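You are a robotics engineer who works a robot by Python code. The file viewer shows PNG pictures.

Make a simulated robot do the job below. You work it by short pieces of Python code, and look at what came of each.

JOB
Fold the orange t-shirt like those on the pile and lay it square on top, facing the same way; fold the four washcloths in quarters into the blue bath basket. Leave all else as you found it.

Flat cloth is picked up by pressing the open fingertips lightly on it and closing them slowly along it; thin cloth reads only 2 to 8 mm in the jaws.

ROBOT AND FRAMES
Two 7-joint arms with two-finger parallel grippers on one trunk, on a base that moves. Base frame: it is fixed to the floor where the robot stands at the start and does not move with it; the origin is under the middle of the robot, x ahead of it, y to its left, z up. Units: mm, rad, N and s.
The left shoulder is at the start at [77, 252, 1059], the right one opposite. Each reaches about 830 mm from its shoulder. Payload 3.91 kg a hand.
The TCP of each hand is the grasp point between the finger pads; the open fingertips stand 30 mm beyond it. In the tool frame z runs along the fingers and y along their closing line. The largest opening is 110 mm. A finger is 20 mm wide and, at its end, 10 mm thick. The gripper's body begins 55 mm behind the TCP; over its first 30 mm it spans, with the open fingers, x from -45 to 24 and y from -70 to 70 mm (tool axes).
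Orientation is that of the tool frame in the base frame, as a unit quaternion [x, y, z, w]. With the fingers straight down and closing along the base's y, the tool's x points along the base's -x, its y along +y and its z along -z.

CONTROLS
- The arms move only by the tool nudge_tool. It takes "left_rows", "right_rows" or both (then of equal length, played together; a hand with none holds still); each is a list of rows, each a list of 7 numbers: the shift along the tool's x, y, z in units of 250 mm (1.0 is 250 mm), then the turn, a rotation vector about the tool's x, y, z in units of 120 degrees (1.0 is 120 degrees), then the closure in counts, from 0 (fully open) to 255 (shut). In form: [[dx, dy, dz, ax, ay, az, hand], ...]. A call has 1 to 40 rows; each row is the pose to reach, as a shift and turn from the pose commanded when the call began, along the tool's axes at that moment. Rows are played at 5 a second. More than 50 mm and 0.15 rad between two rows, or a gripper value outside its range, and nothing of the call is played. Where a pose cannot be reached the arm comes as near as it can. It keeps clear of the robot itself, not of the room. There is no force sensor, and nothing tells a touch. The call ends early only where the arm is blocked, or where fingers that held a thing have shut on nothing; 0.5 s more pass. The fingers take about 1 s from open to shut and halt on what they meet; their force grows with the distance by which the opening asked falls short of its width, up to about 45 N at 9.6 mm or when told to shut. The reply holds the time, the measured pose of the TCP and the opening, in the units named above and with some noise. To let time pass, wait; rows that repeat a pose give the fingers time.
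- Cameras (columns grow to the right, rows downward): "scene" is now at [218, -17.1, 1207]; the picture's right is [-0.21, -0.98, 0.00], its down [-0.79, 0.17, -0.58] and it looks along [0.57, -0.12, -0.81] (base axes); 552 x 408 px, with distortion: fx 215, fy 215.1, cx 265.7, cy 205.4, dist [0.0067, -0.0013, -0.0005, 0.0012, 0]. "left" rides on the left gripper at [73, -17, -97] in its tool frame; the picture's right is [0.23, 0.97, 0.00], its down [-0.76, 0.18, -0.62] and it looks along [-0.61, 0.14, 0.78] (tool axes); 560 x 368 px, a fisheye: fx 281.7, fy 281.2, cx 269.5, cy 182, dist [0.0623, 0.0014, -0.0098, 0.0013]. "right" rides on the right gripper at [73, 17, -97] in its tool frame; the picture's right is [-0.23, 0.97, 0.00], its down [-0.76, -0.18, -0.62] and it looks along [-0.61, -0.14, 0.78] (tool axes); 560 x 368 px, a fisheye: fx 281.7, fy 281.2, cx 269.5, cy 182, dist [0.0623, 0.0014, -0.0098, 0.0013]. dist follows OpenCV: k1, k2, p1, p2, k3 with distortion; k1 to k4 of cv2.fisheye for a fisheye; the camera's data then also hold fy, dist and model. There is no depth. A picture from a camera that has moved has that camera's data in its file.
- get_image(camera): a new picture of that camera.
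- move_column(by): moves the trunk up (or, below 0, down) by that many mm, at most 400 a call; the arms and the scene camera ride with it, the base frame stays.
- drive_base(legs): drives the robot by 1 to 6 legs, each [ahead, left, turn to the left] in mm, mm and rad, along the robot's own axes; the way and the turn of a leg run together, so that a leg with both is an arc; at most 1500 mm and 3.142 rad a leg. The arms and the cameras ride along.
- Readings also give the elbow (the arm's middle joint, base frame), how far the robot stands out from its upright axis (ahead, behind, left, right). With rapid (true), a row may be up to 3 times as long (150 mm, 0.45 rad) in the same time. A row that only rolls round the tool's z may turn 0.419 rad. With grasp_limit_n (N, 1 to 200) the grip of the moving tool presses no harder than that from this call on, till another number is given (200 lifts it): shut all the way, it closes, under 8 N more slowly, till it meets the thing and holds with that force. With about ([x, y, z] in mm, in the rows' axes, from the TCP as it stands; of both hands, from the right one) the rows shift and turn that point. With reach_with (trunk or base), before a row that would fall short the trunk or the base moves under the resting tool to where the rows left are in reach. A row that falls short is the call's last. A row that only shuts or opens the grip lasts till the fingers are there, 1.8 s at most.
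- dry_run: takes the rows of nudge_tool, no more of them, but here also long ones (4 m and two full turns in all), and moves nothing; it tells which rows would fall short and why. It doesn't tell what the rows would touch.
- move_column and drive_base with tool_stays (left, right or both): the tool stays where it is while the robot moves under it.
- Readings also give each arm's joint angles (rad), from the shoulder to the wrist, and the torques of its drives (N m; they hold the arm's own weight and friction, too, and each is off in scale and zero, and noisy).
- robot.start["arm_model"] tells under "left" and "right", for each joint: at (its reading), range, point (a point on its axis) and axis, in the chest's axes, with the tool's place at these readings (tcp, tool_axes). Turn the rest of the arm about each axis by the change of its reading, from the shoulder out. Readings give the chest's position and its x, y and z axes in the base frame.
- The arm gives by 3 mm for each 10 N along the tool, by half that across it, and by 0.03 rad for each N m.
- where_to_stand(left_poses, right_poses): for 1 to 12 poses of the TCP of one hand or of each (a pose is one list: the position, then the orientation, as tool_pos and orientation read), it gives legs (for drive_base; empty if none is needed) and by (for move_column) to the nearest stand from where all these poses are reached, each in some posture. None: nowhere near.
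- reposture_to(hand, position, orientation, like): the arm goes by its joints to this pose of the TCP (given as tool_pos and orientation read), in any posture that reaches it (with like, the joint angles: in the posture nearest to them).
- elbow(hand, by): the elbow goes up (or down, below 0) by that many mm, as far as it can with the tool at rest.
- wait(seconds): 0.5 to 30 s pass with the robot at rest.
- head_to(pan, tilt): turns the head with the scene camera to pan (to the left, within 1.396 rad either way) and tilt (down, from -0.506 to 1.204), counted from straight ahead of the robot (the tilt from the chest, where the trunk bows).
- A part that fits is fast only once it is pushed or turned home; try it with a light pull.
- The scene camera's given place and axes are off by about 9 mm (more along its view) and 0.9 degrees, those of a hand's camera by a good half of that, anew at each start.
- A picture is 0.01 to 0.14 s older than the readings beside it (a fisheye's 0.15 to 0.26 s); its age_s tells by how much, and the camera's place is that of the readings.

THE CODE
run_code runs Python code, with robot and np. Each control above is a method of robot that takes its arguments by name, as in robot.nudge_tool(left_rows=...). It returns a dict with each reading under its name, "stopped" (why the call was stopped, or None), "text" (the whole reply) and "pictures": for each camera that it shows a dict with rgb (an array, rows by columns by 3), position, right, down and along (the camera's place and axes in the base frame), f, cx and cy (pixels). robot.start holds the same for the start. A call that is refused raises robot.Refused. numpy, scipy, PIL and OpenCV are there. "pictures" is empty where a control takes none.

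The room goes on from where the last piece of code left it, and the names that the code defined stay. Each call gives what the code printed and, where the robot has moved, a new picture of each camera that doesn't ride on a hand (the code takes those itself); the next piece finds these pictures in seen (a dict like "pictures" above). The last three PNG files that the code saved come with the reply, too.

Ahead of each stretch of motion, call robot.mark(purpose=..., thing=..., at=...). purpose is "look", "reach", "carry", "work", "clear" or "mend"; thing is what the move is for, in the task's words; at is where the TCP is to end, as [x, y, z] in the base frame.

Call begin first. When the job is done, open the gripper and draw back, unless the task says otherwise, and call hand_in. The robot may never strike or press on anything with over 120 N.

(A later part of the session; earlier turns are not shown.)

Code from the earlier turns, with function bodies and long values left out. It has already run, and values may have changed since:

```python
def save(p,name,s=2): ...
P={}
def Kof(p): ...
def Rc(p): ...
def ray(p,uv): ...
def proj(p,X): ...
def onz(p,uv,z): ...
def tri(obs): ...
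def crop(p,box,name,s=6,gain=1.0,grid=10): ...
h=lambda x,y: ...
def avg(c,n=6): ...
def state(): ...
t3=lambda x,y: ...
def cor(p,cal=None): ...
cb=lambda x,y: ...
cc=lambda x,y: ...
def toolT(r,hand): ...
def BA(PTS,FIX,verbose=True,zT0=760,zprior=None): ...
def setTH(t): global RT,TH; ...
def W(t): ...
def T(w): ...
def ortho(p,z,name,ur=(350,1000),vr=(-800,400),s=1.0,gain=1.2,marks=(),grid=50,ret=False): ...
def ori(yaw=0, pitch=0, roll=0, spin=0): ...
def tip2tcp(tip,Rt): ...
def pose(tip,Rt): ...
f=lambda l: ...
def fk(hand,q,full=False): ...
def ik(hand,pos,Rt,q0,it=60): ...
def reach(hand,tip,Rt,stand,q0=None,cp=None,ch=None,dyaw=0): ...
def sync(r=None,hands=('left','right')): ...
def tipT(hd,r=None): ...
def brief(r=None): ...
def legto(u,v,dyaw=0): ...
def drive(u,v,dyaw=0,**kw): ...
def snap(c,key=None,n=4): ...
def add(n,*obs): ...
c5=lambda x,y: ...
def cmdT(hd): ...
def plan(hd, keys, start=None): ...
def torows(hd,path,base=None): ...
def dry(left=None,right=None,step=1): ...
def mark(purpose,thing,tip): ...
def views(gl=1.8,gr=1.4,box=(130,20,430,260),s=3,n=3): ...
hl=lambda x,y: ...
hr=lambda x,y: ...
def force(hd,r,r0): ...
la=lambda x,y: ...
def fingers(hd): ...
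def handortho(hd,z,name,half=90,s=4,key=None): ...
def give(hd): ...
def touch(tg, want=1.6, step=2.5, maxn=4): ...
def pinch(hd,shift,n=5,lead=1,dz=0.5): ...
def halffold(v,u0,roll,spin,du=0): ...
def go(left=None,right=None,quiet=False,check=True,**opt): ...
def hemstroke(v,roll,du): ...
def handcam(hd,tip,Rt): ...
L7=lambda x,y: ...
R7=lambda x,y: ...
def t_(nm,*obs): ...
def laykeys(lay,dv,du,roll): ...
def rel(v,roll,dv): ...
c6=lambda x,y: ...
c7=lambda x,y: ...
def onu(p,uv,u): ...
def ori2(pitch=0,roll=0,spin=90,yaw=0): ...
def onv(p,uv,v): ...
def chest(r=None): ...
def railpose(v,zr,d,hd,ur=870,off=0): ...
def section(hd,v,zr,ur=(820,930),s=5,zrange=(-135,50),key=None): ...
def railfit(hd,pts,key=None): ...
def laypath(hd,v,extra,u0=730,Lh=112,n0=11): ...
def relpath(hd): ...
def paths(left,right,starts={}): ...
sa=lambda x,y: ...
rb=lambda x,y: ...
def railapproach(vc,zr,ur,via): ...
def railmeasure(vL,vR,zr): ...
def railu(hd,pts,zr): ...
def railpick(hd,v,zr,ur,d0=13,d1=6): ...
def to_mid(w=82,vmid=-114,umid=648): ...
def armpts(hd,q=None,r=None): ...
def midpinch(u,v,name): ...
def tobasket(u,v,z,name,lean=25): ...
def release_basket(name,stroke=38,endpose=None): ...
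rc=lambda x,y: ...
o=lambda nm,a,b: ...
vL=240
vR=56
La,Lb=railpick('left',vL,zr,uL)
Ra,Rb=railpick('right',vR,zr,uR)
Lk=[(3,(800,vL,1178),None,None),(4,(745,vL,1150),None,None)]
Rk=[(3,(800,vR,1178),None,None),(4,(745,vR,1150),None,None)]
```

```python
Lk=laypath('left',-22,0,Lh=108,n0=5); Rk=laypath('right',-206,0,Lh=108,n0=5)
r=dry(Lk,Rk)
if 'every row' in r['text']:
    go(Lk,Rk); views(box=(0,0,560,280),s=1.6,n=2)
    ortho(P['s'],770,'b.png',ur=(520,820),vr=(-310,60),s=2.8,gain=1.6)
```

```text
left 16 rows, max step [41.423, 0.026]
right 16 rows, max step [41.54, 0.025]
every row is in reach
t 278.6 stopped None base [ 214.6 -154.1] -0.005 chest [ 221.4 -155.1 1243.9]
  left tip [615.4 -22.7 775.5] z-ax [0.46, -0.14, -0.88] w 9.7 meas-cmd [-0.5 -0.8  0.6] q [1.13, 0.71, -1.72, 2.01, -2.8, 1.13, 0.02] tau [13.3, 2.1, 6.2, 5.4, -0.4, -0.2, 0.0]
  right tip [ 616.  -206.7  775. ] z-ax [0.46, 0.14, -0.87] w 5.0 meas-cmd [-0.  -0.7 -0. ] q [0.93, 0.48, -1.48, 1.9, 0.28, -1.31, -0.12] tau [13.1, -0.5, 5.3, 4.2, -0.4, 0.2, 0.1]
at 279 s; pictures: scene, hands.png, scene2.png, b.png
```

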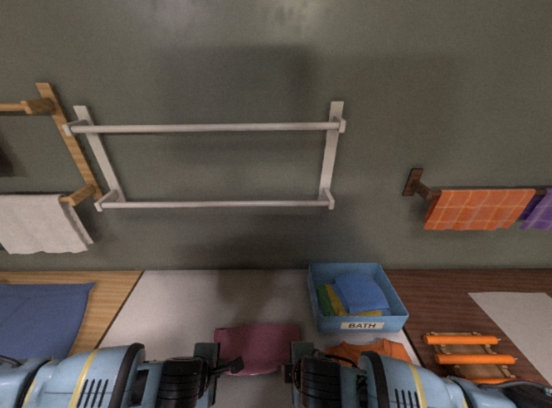

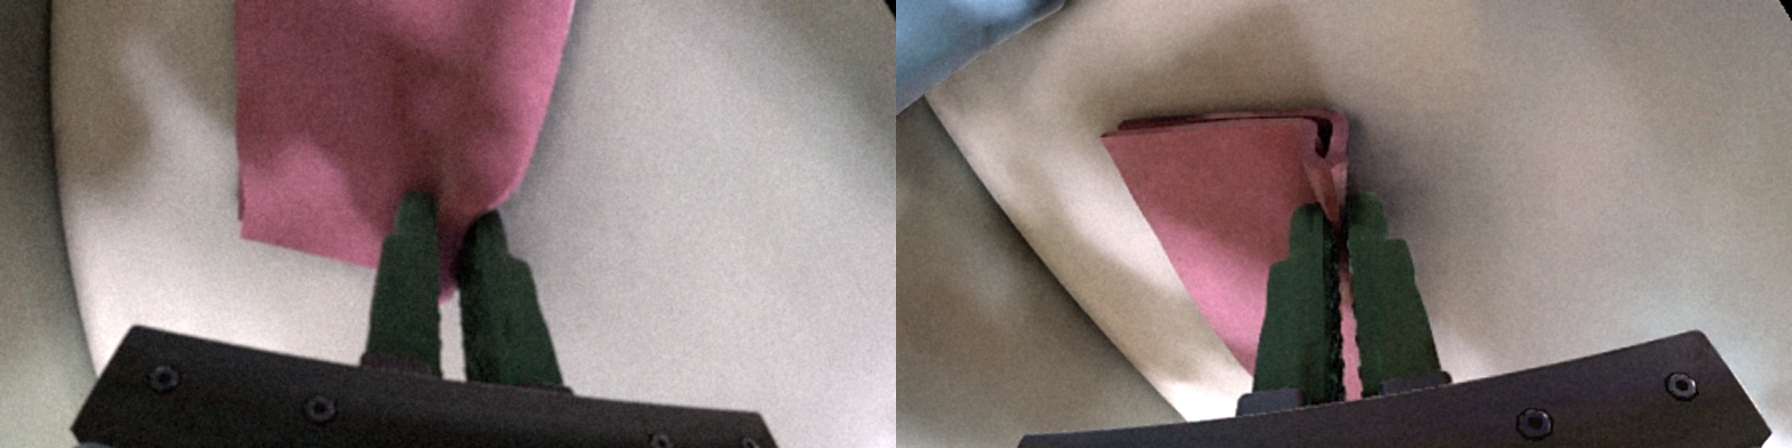

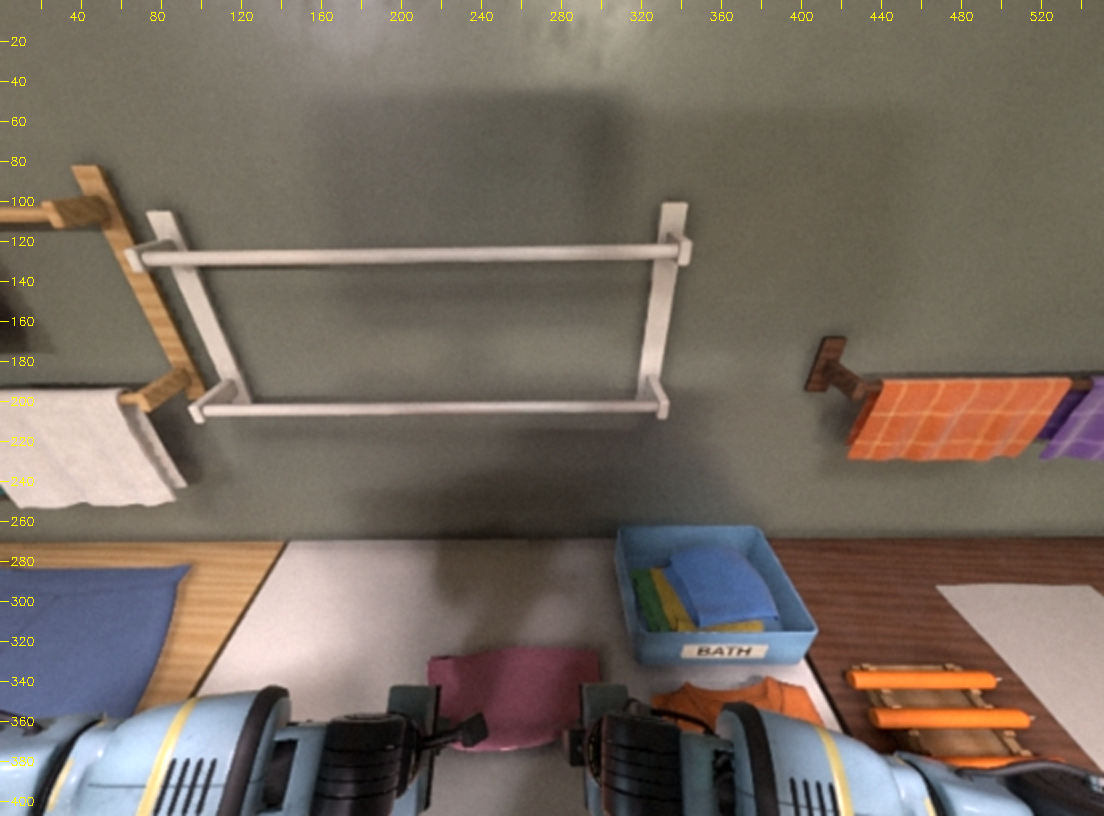

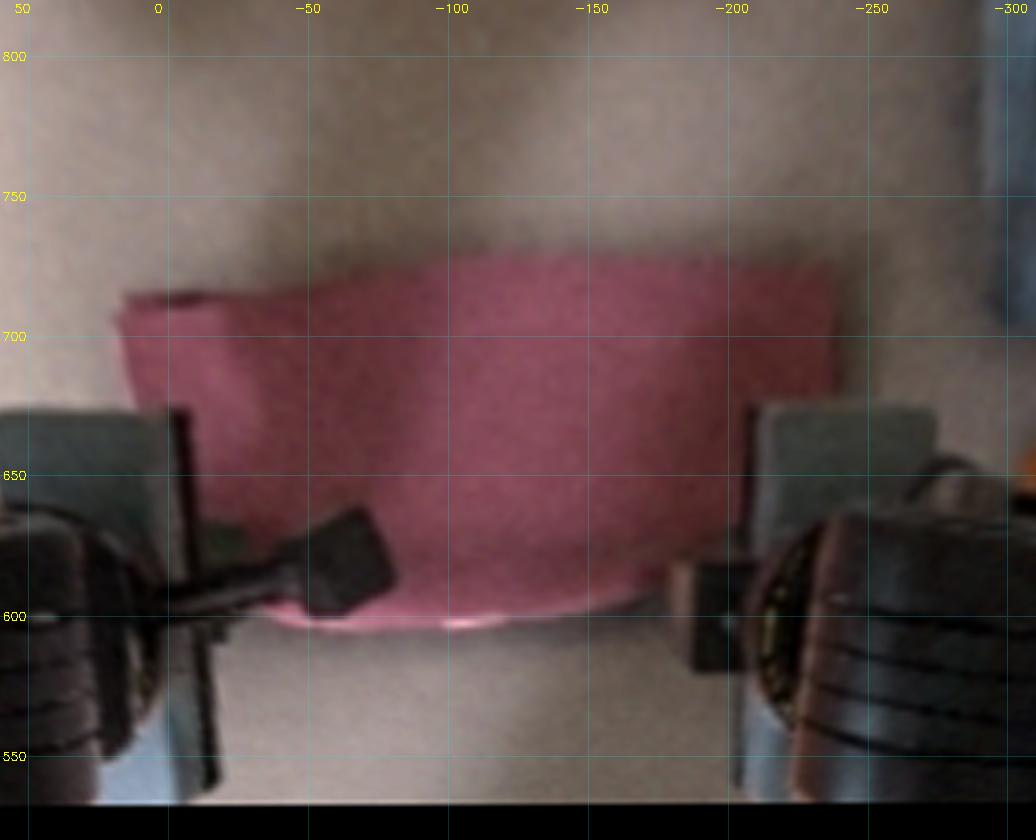

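```python
sync()
def pinkpath(u=786,pt=6):
    o=lambda ro,p=pt: ori2(p,ro,spin=0)
    return [(4,(722,-225,942),o(0,3),None),(3,(770,-330,950),o(-12),None),(3,(u,-430,942),o(-26),None),(2,(u,-470,925),o(-33),None),
            (2,(u,-452,902),o(-34),None),(2,(u,-412,880),o(-32),None),(2,(u,-378,853),o(-29),None),(2,(u,-353,828),o(-26),None)]
Lk=relpath('left')+[(3,(590,10,850),ori2(18,-8),36),(10,(570,130,1010),ori2(20,-8),46)]
Rk=relpath('right')+[(3,(595,-195,835),ori2(16,6,spin=78),45),(10,(652,-114,815),ori(spin=0),82)]
Rk2=[(3,(648,-114,765),None,None),(4,(670,-130,885),ori(roll=3),None)]+pinkpath()
r=dry(Lk,Rk+Rk2)
```

```text
left 47 rows, max step [26.735, 0.042]
right 47 rows, max step [39.698, 0.132]
every row is in reach
at 279 s; pictures: scene
```

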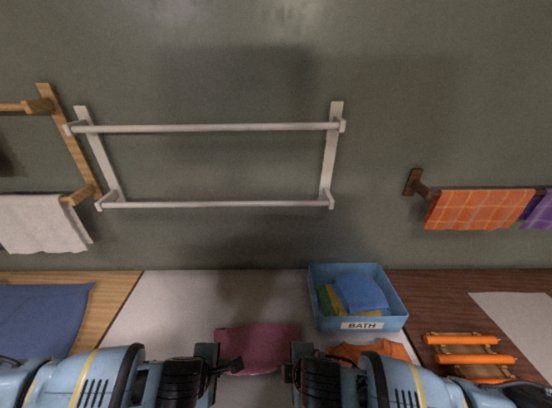

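```python
mark('clear','pink washcloth',(652,-114,815))
go(Lk,Rk,grasp_limit_n=200); sync(); snap('right','r',3); snap('scene','s',2)
ortho(P['r'],770,'a.png',ur=(560,780),vr=(-280,50),s=3,gain=1.6,marks=fingers('right'),grid=20); ortho(P['s'],770,'b.png',ur=(520,820),vr=(-310,60),s=2.8,gain=1.6)
```

```text
t 283.0 stopped None base [ 214.6 -154.1] -0.005 chest [ 221.3 -155.  1243.9]
  left tip [ 568.9  129.8 1009.3] z-ax [0.34, -0.14, -0.93] w 45.6 meas-cmd [-1.2 -0.1 -0.7] q [1.56, 1.4, -1.44, 2.49, -1.92, 1.26, -0.46] tau [8.7, 2.1, 6.3, 1.9, -0.3, -0.3, 0.1]
  right tip [ 652.2 -114.4  815.2] z-ax [-0.0, -0.0, -1.0] w 82.0 meas-cmd [ 0.3 -0.3  0.2] q [0.92, -0.08, -0.96, 1.3, 0.53, -1.78, 0.97] tau [16.8, -5.4, 3.6, 5.2, 0.0, 0.0, 0.1]
at 283 s; pictures: scene, a.png, b.png
```

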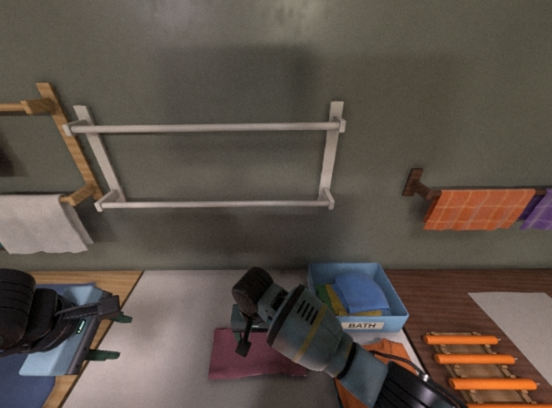

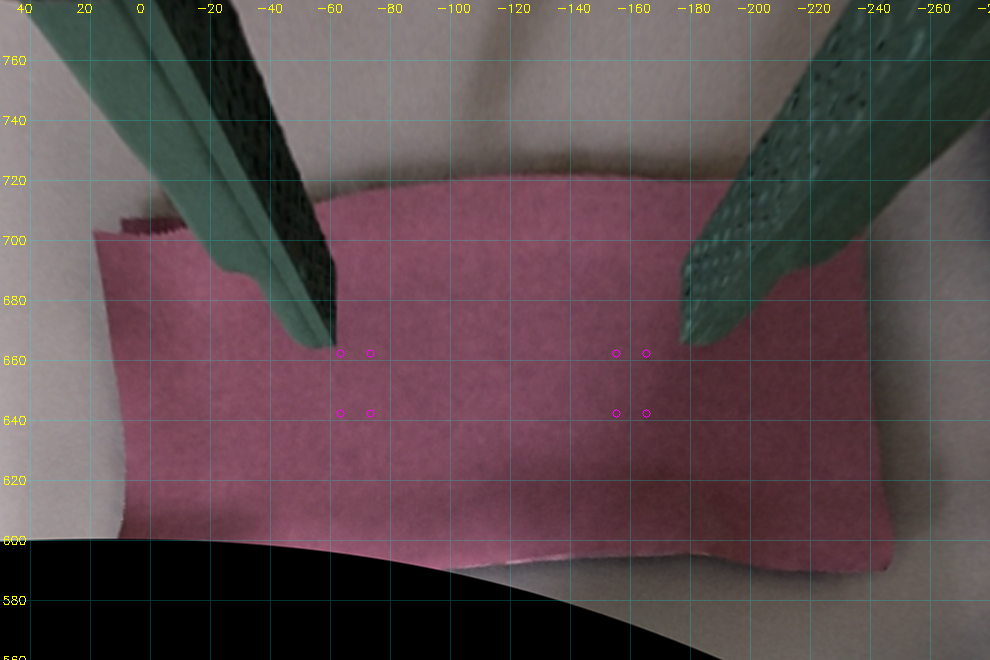

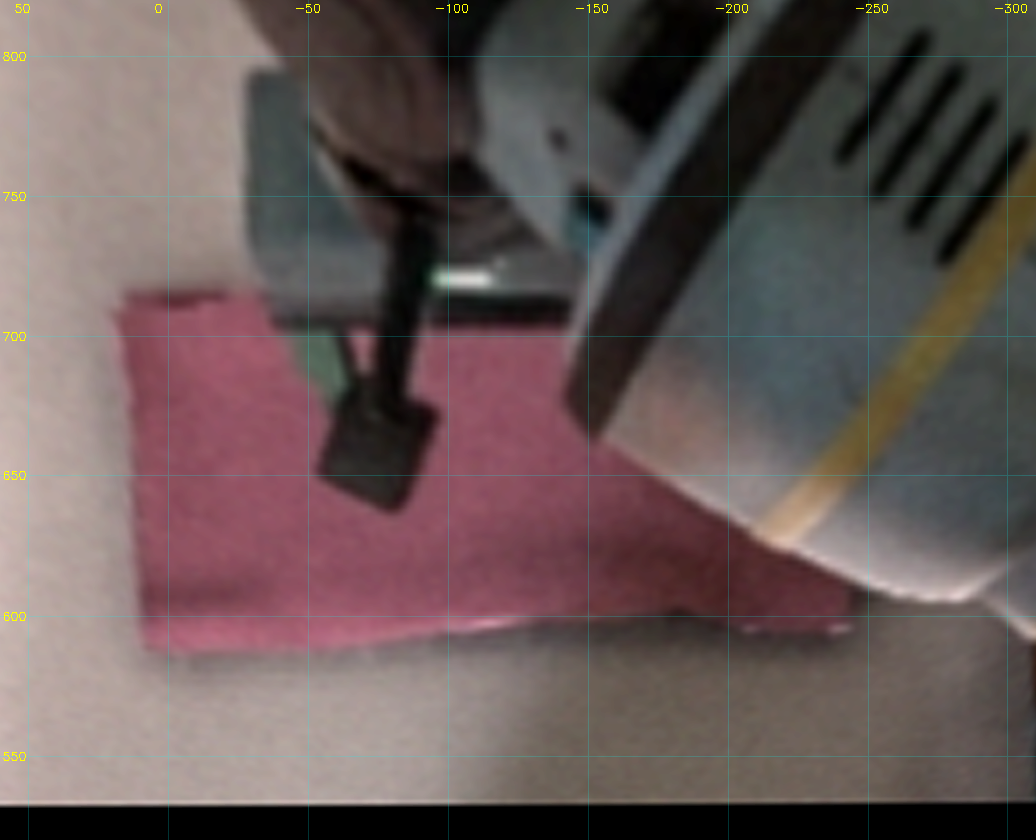

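```python
u,v=648,-115
mark('work','pink washcloth: fold in quarters',(u+22,v-15,890))
go(None,[(3,(u,v,778),ori(yaw=3),None)],quiet=True)
touch({'right':(u,v,763.0)},want=1.8,step=2)
go(None,pinch('right',(0,0,0),n=9,lead=0,dz=0)+[(1,None,None,None),(2,(u,v,790),None,None),(4,(u+22,v-15,890),ori(),None)])
views(box=(0,0,560,280),s=1.6,n=3); crop(P['s'],(225,290,305,370),'b.png',10,1.5,10); crop(P['r'],(170,0,350,160),'a.png',5,1.6,20)
```

```text
give {'right': np.float64(1.9)} {'right': np.float64(764.9)}
t 290.4 stopped None base [ 214.6 -154.1] -0.005 chest [ 221.2 -155.2 1244.5]
  left tip [ 569.1  129.4 1009.5] z-ax [0.34, -0.14, -0.93] w 45.6 meas-cmd [ 0.2 -0.4  0.2] q [1.56, 1.4, -1.44, 2.49, -1.92, 1.26, -0.46] tau [8.9, 2.9, 6.7, 2.0, -0.2, -0.3, 0.1]
  right tip [ 670.1 -130.8  890.3] z-ax [0.0, 0.0, -1.0] w 10.8 meas-cmd [-0.  -0.8  0.3] q [1.03, -0.04, -0.91, 1.41, 0.63, -1.93, 0.99] tau [17.5, -4.9, 4.2, 4.5, -0.1, 0.0, 0.3]
at 291 s; pictures: scene, scene2.png, b.png, a.png
```

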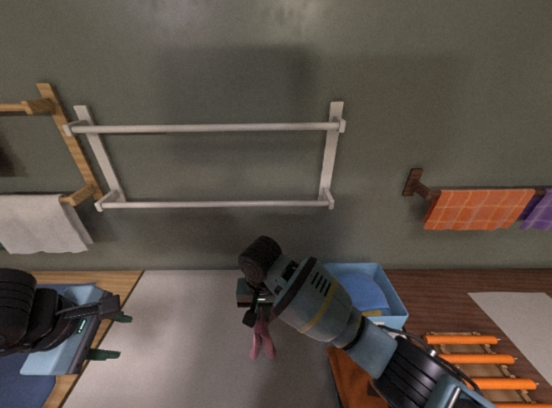

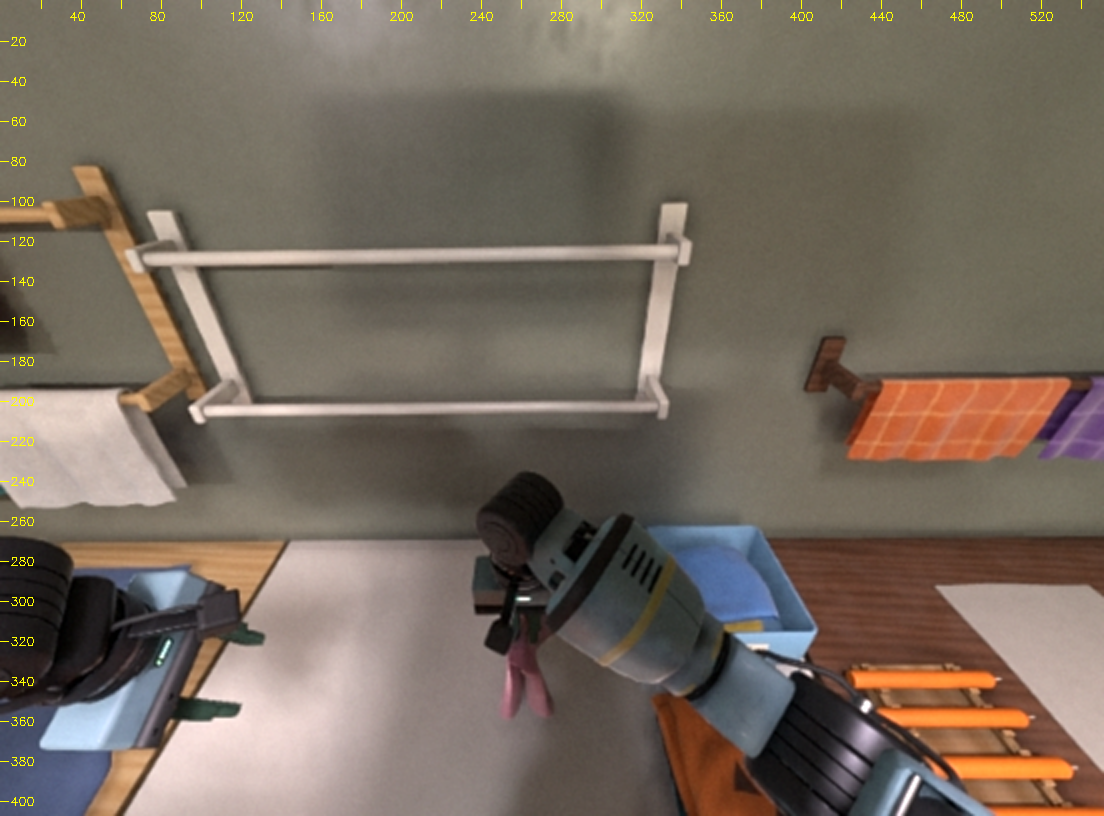

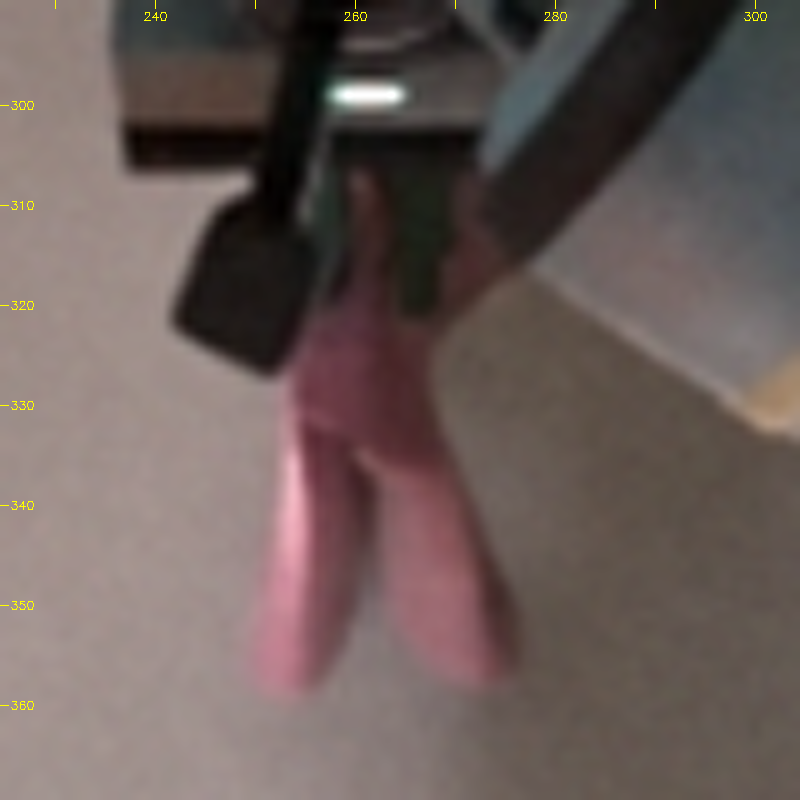

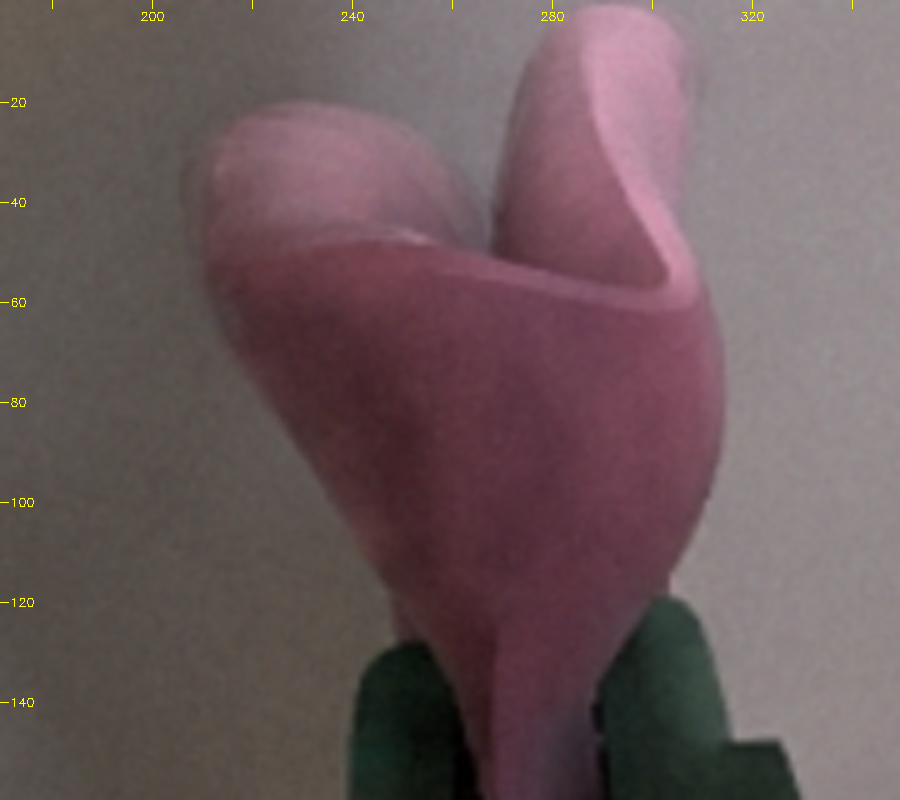

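```python
t_('left leg',('s',(253,358)),('r',(293,3))); t_('right leg',('s',(273,357)),('r',(225,23)))
mark('carry','pink washcloth into the basket',(788,-353,828))
pp=pinkpath(u=788)
pp[3]=(2,(788,-466,930),pp[3][2],None)
r=dry(None,pp)
if 'every row' in r['text']:
    go(None,pp[:4]); views(box=(0,0,560,280),s=1.6,n=3); crop(P['s'],(305,230,425,338),'b.png',8,1.4,10); crop(P['r'],(130,0,400,200),'a.png',4,1.6,20)
```

```text
left leg [ 613.1 -107.4  818.6] 1.0
right leg [ 617.9 -156.3  809.2] 3.0
right 20 rows, max step [39.168, 0.085]
every row is in reach
t 294.3 stopped None base [ 214.6 -154.1] -0.005 chest [ 221.4 -155.  1243.9]
  left tip [ 569.1  129.6 1009.5] z-ax [0.34, -0.14, -0.93] w 45.6 meas-cmd [ 0.1 -0.2  0.2] q [1.56, 1.4, -1.44, 2.49, -1.92, 1.26, -0.46] tau [8.6, 2.1, 6.7, 1.9, -0.2, -0.4, 0.0]
  right tip [ 788.1 -466.4  928.8] z-ax [0.09, -0.54, -0.84] w 10.6 meas-cmd [ 0.1 -0.6 -1.1] q [1.39, 0.49, -1.29, 1.3, 0.72, -1.87, 0.72] tau [21.0, 1.1, 6.1, 1.8, -0.7, -0.5, 0.1]
at 295 s; pictures: scene, scene2.png, b.png, a.png
```

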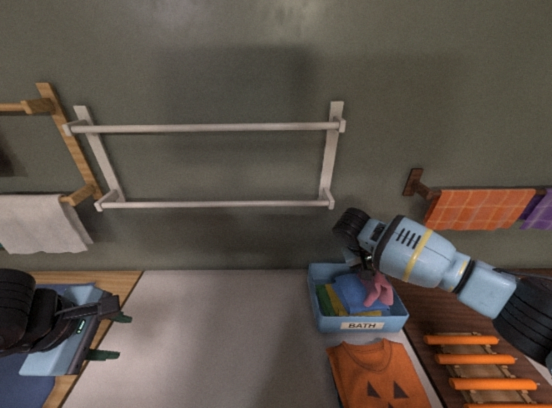

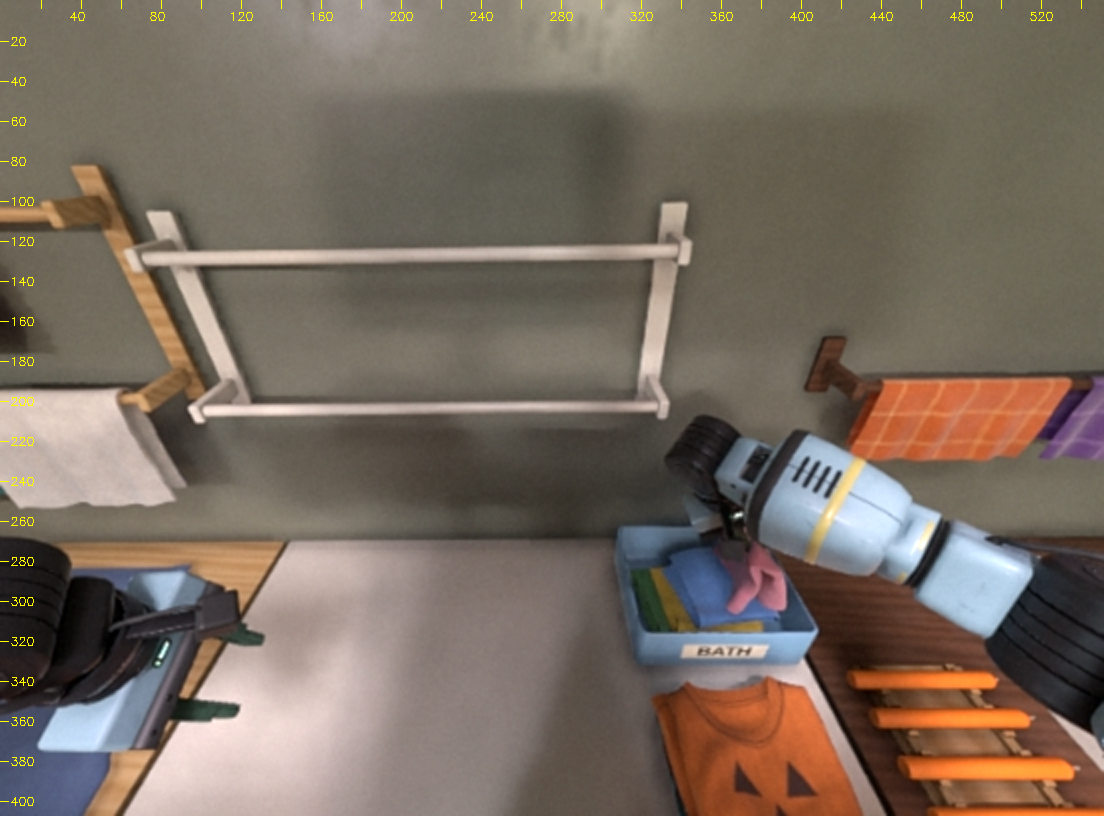

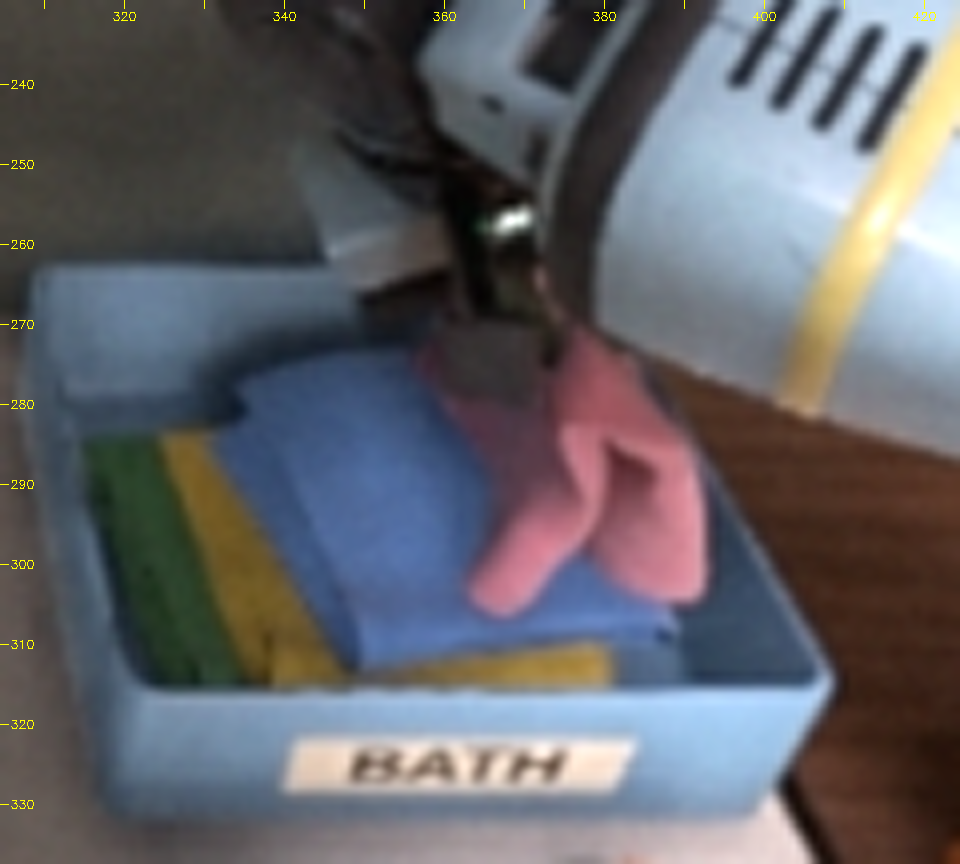

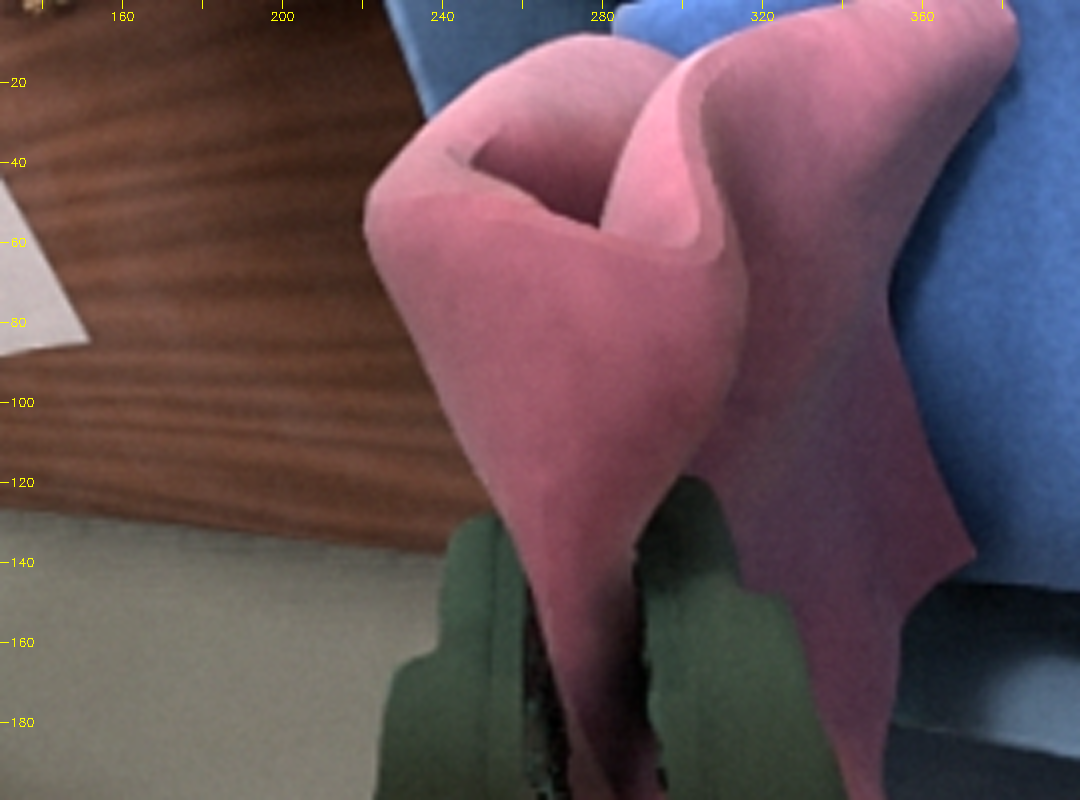

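```python
snap('scene','s',6); snap('right','r',4)
t_('left leg near',('s',(365.5,305)),('r',(378,3))); t_('right leg near',('s',(389,304)),('r',(277,9)))
t_('left leg far',('s',(356.5,274.5)),('r',(373,138)))
t_('nose near',('s',(380,284)),('r',(280,57)))
crop(P['s'],(330,255,410,320),'b.png',12,1.4,10); crop(P['r'],(200,0,440,240),'a.png',4,1.6,20)
```

```text
left leg near [ 746.1 -435.1  837.4] 2.1
right leg near [ 741.8 -499.9  847.4] 1.2
left leg far [ 842.3 -441.   853.5] 2.3
nose near [ 742.5 -450.   934.8] 5.5
at 295 s; pictures: b.png, a.png
```

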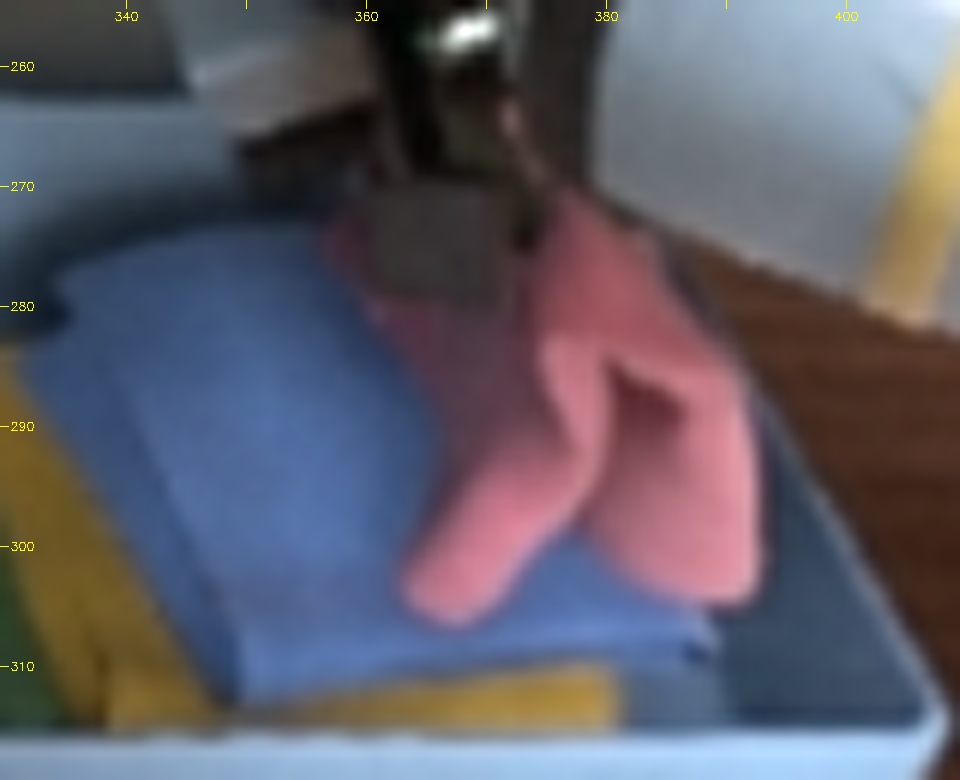

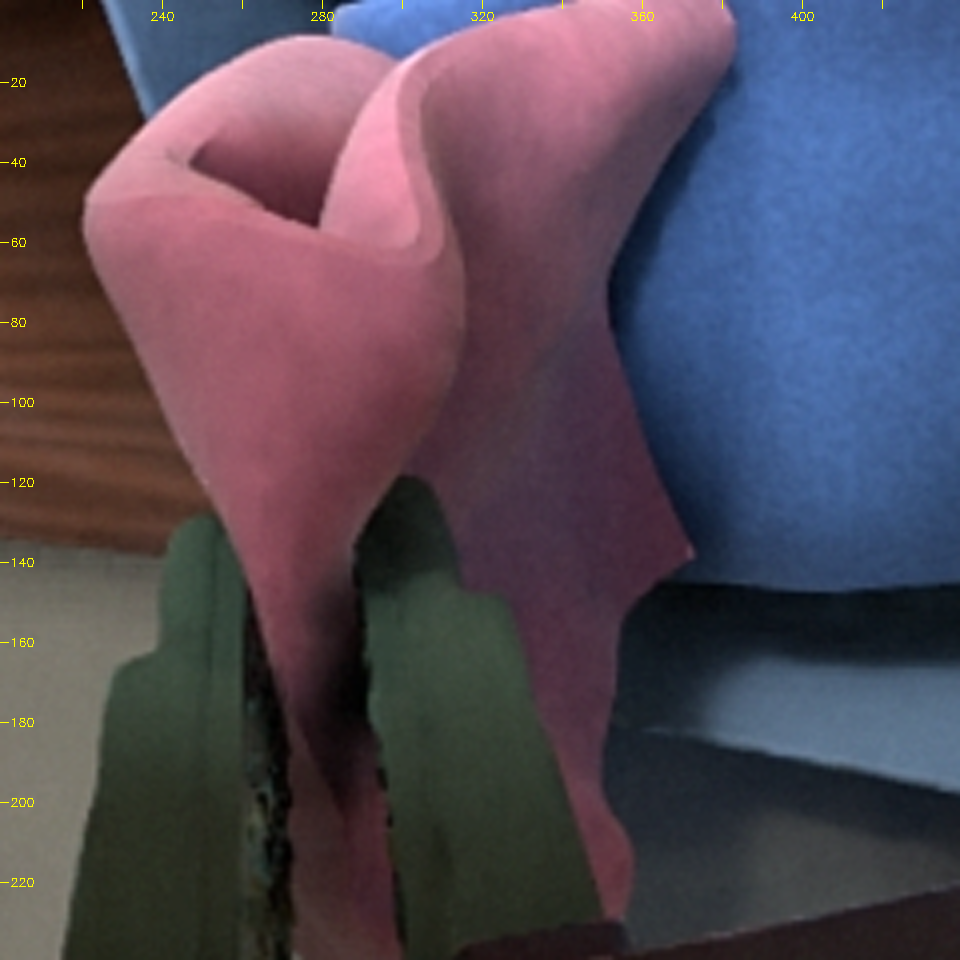

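```python
o=lambda ro,p=1: ori2(p,ro,spin=0)
Rk=[(2,(786,-490,940),o(-36,3),None),(1,(785,-491,930),o(-37,2),None),(2,(785,-458,920),o(-37),None),(2,(785,-425,906),o(-36),None),(2,(785,-394,882),o(-33),None),(2,(785,-370,855),o(-30),None),(2,(785,-355,831),o(-27),None)]
r=dry(None,Rk)
if 'every row' in r['text']:
    go(None,Rk); snap('scene','s',5); snap('right','r',4); crop(P['s'],(295,230,415,338),'b.png',8,1.4,10); crop(P['r'],(80,0,440,260),'a.png',3,1.6,20)
```

```text
right 13 rows, max step [21.16, 0.044]
every row is in reach
t 298.0 stopped None base [ 214.6 -154.1] -0.005 chest [ 221.4 -154.9 1243.9]
  left tip [ 569.1  129.6 1009.4] z-ax [0.34, -0.14, -0.93] w 45.6 meas-cmd [ 0.1 -0.2  0.1] q [1.56, 1.4, -1.44, 2.49, -1.92, 1.26, -0.46] tau [8.5, 3.0, 6.5, 2.2, -0.2, -0.4, 0.0]
  right tip [ 784.7 -355.2  830.2] z-ax [0.02, -0.46, -0.89] w 10.6 meas-cmd [-0.3 -0.2 -0.8] q [1.3, 0.17, -1.31, 0.92, 0.72, -1.71, 0.73] tau [21.8, -1.7, 5.2, 2.2, -0.0, 0.1, 0.0]
at 299 s; pictures: scene, b.png, a.png
```

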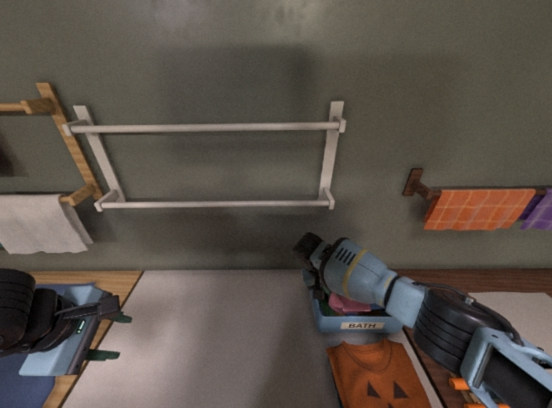

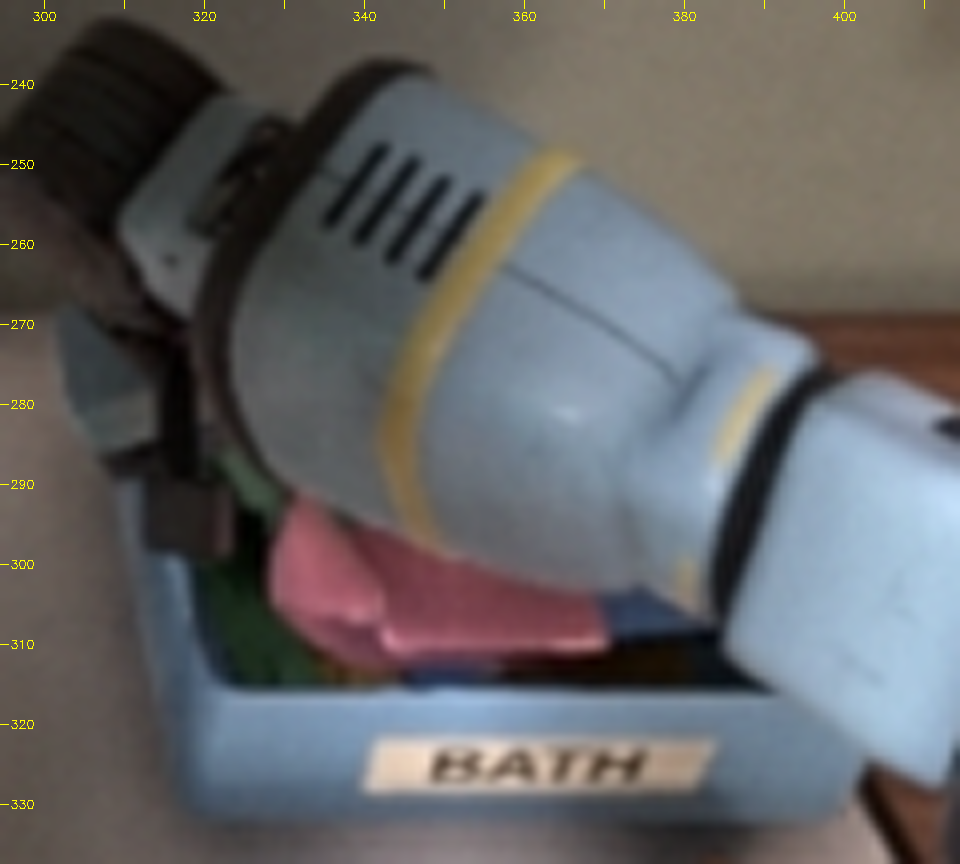

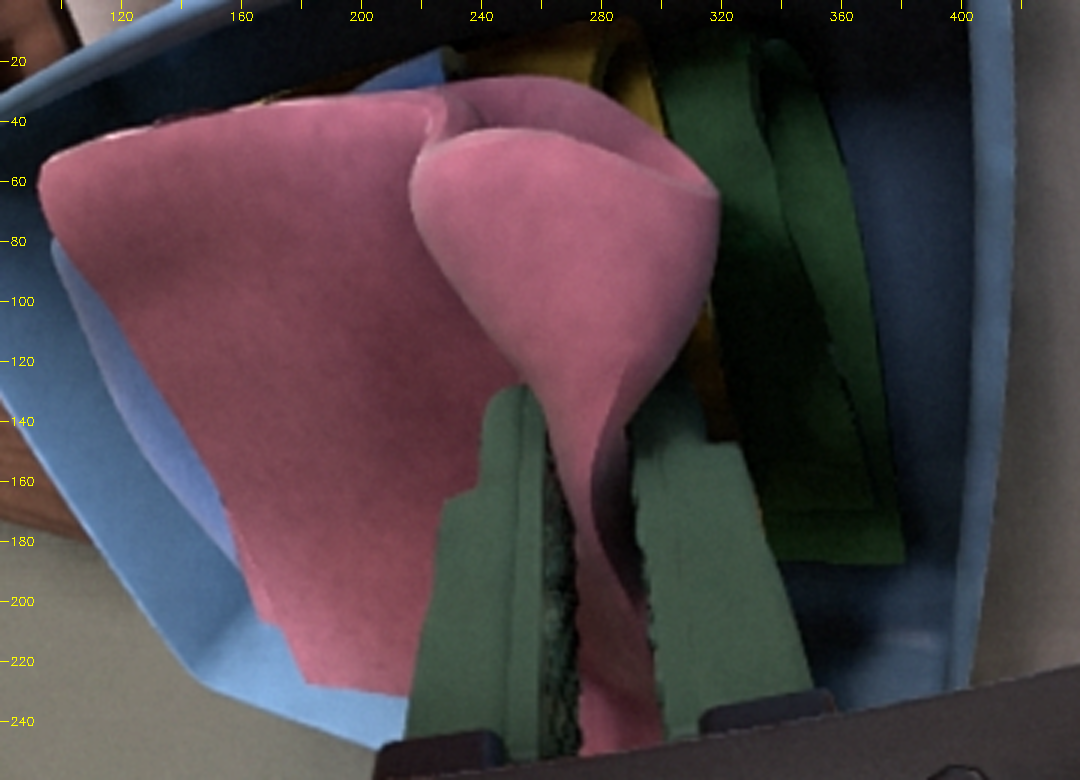

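```python
ortho(P['r'],846,'a.png',ur=(700,920),vr=(-500,-260),s=4,gain=1.6,grid=20)
t_('pink near right top',('s',(370,309.5)),('r',(94,58)))
```

```text
pink near right top [ 719.3 -434.4  856.3] 0.2
at 299 s; pictures: a.png
```

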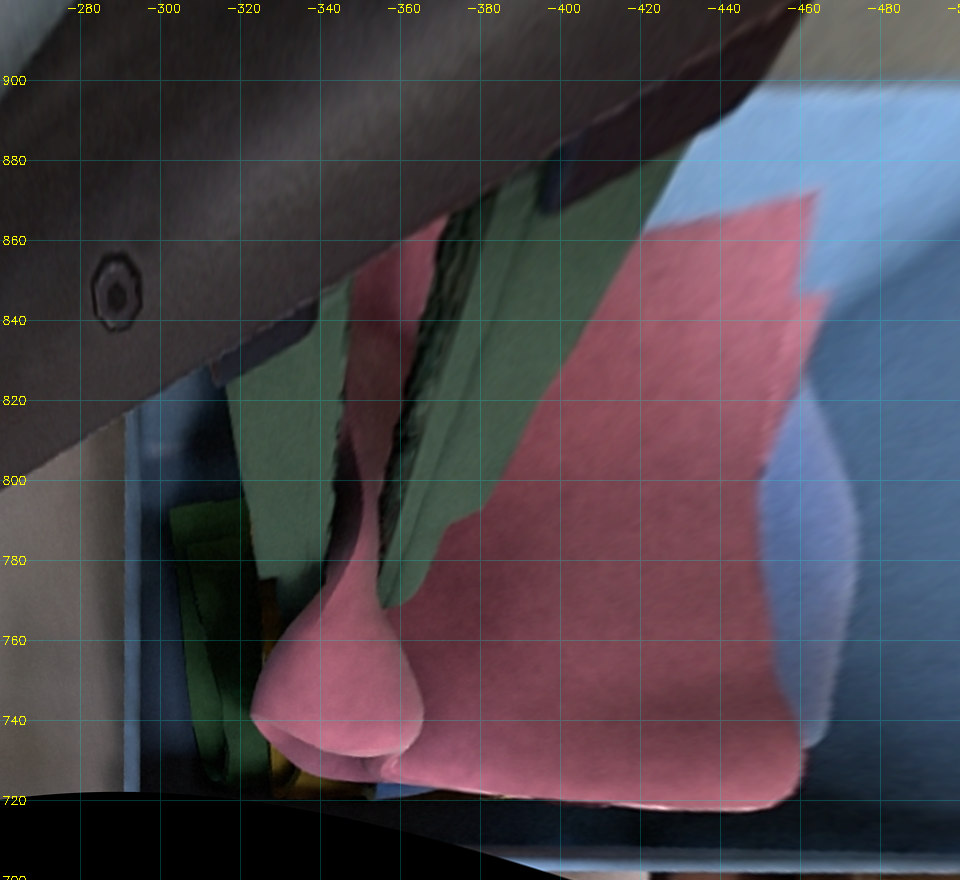

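```python
t,Rt,w=cmdT('right'); u,v,z=t
mark('clear','pink washcloth',(730,-400,975))
Rk=[(2,(u,v+4,z-1),o(-20),27),(3,(u,v+23,z-2),o(-11),27),(3,(u-12,v+21,z+66),o(-6,4),40),(4,(730,-400,975),ori2(8,6,spin=20),70)]
r=dry(None,Rk)
if 'every row' in r['text']:
    go(None,Rk); snap('right','r16',4); snap('scene','s16',6)
    ortho(P['r16'],835,'a.png',ur=(690,930),vr=(-560,-280),s=3.4,gain=1.5,grid=20); crop(P['s16'],(305,258,420,338),'b.png',9,1.3,10); crop(P['r16'],(100,0,400,200),'c.png',4,1.5,20)
```

```text
right 13 rows, max step [35.13, 0.127]
every row is in reach
t 301.7 stopped None base [ 214.6 -154.1] -0.005 chest [ 221.4 -154.8 1243.9]
  left tip [ 569.1  129.8 1009.2] z-ax [0.34, -0.14, -0.93] w 45.6 meas-cmd [ 0.2  0.  -0.1] q [1.56, 1.4, -1.44, 2.49, -1.92, 1.26, -0.46] tau [8.8, 2.2, 6.8, 2.2, -0.2, -0.3, 0.1]
  right tip [ 730.  -399.7  973.9] z-ax [0.14, 0.11, -0.98] w 69.9 meas-cmd [-0.2  0.2 -1.1] q [1.24, 0.76, -0.95, 1.73, 1.18, -1.66, 0.44] tau [18.4, 3.0, 7.3, 2.1, 0.1, 0.2, 0.1]
at 302 s; pictures: scene, a.png, b.png, c.png
```

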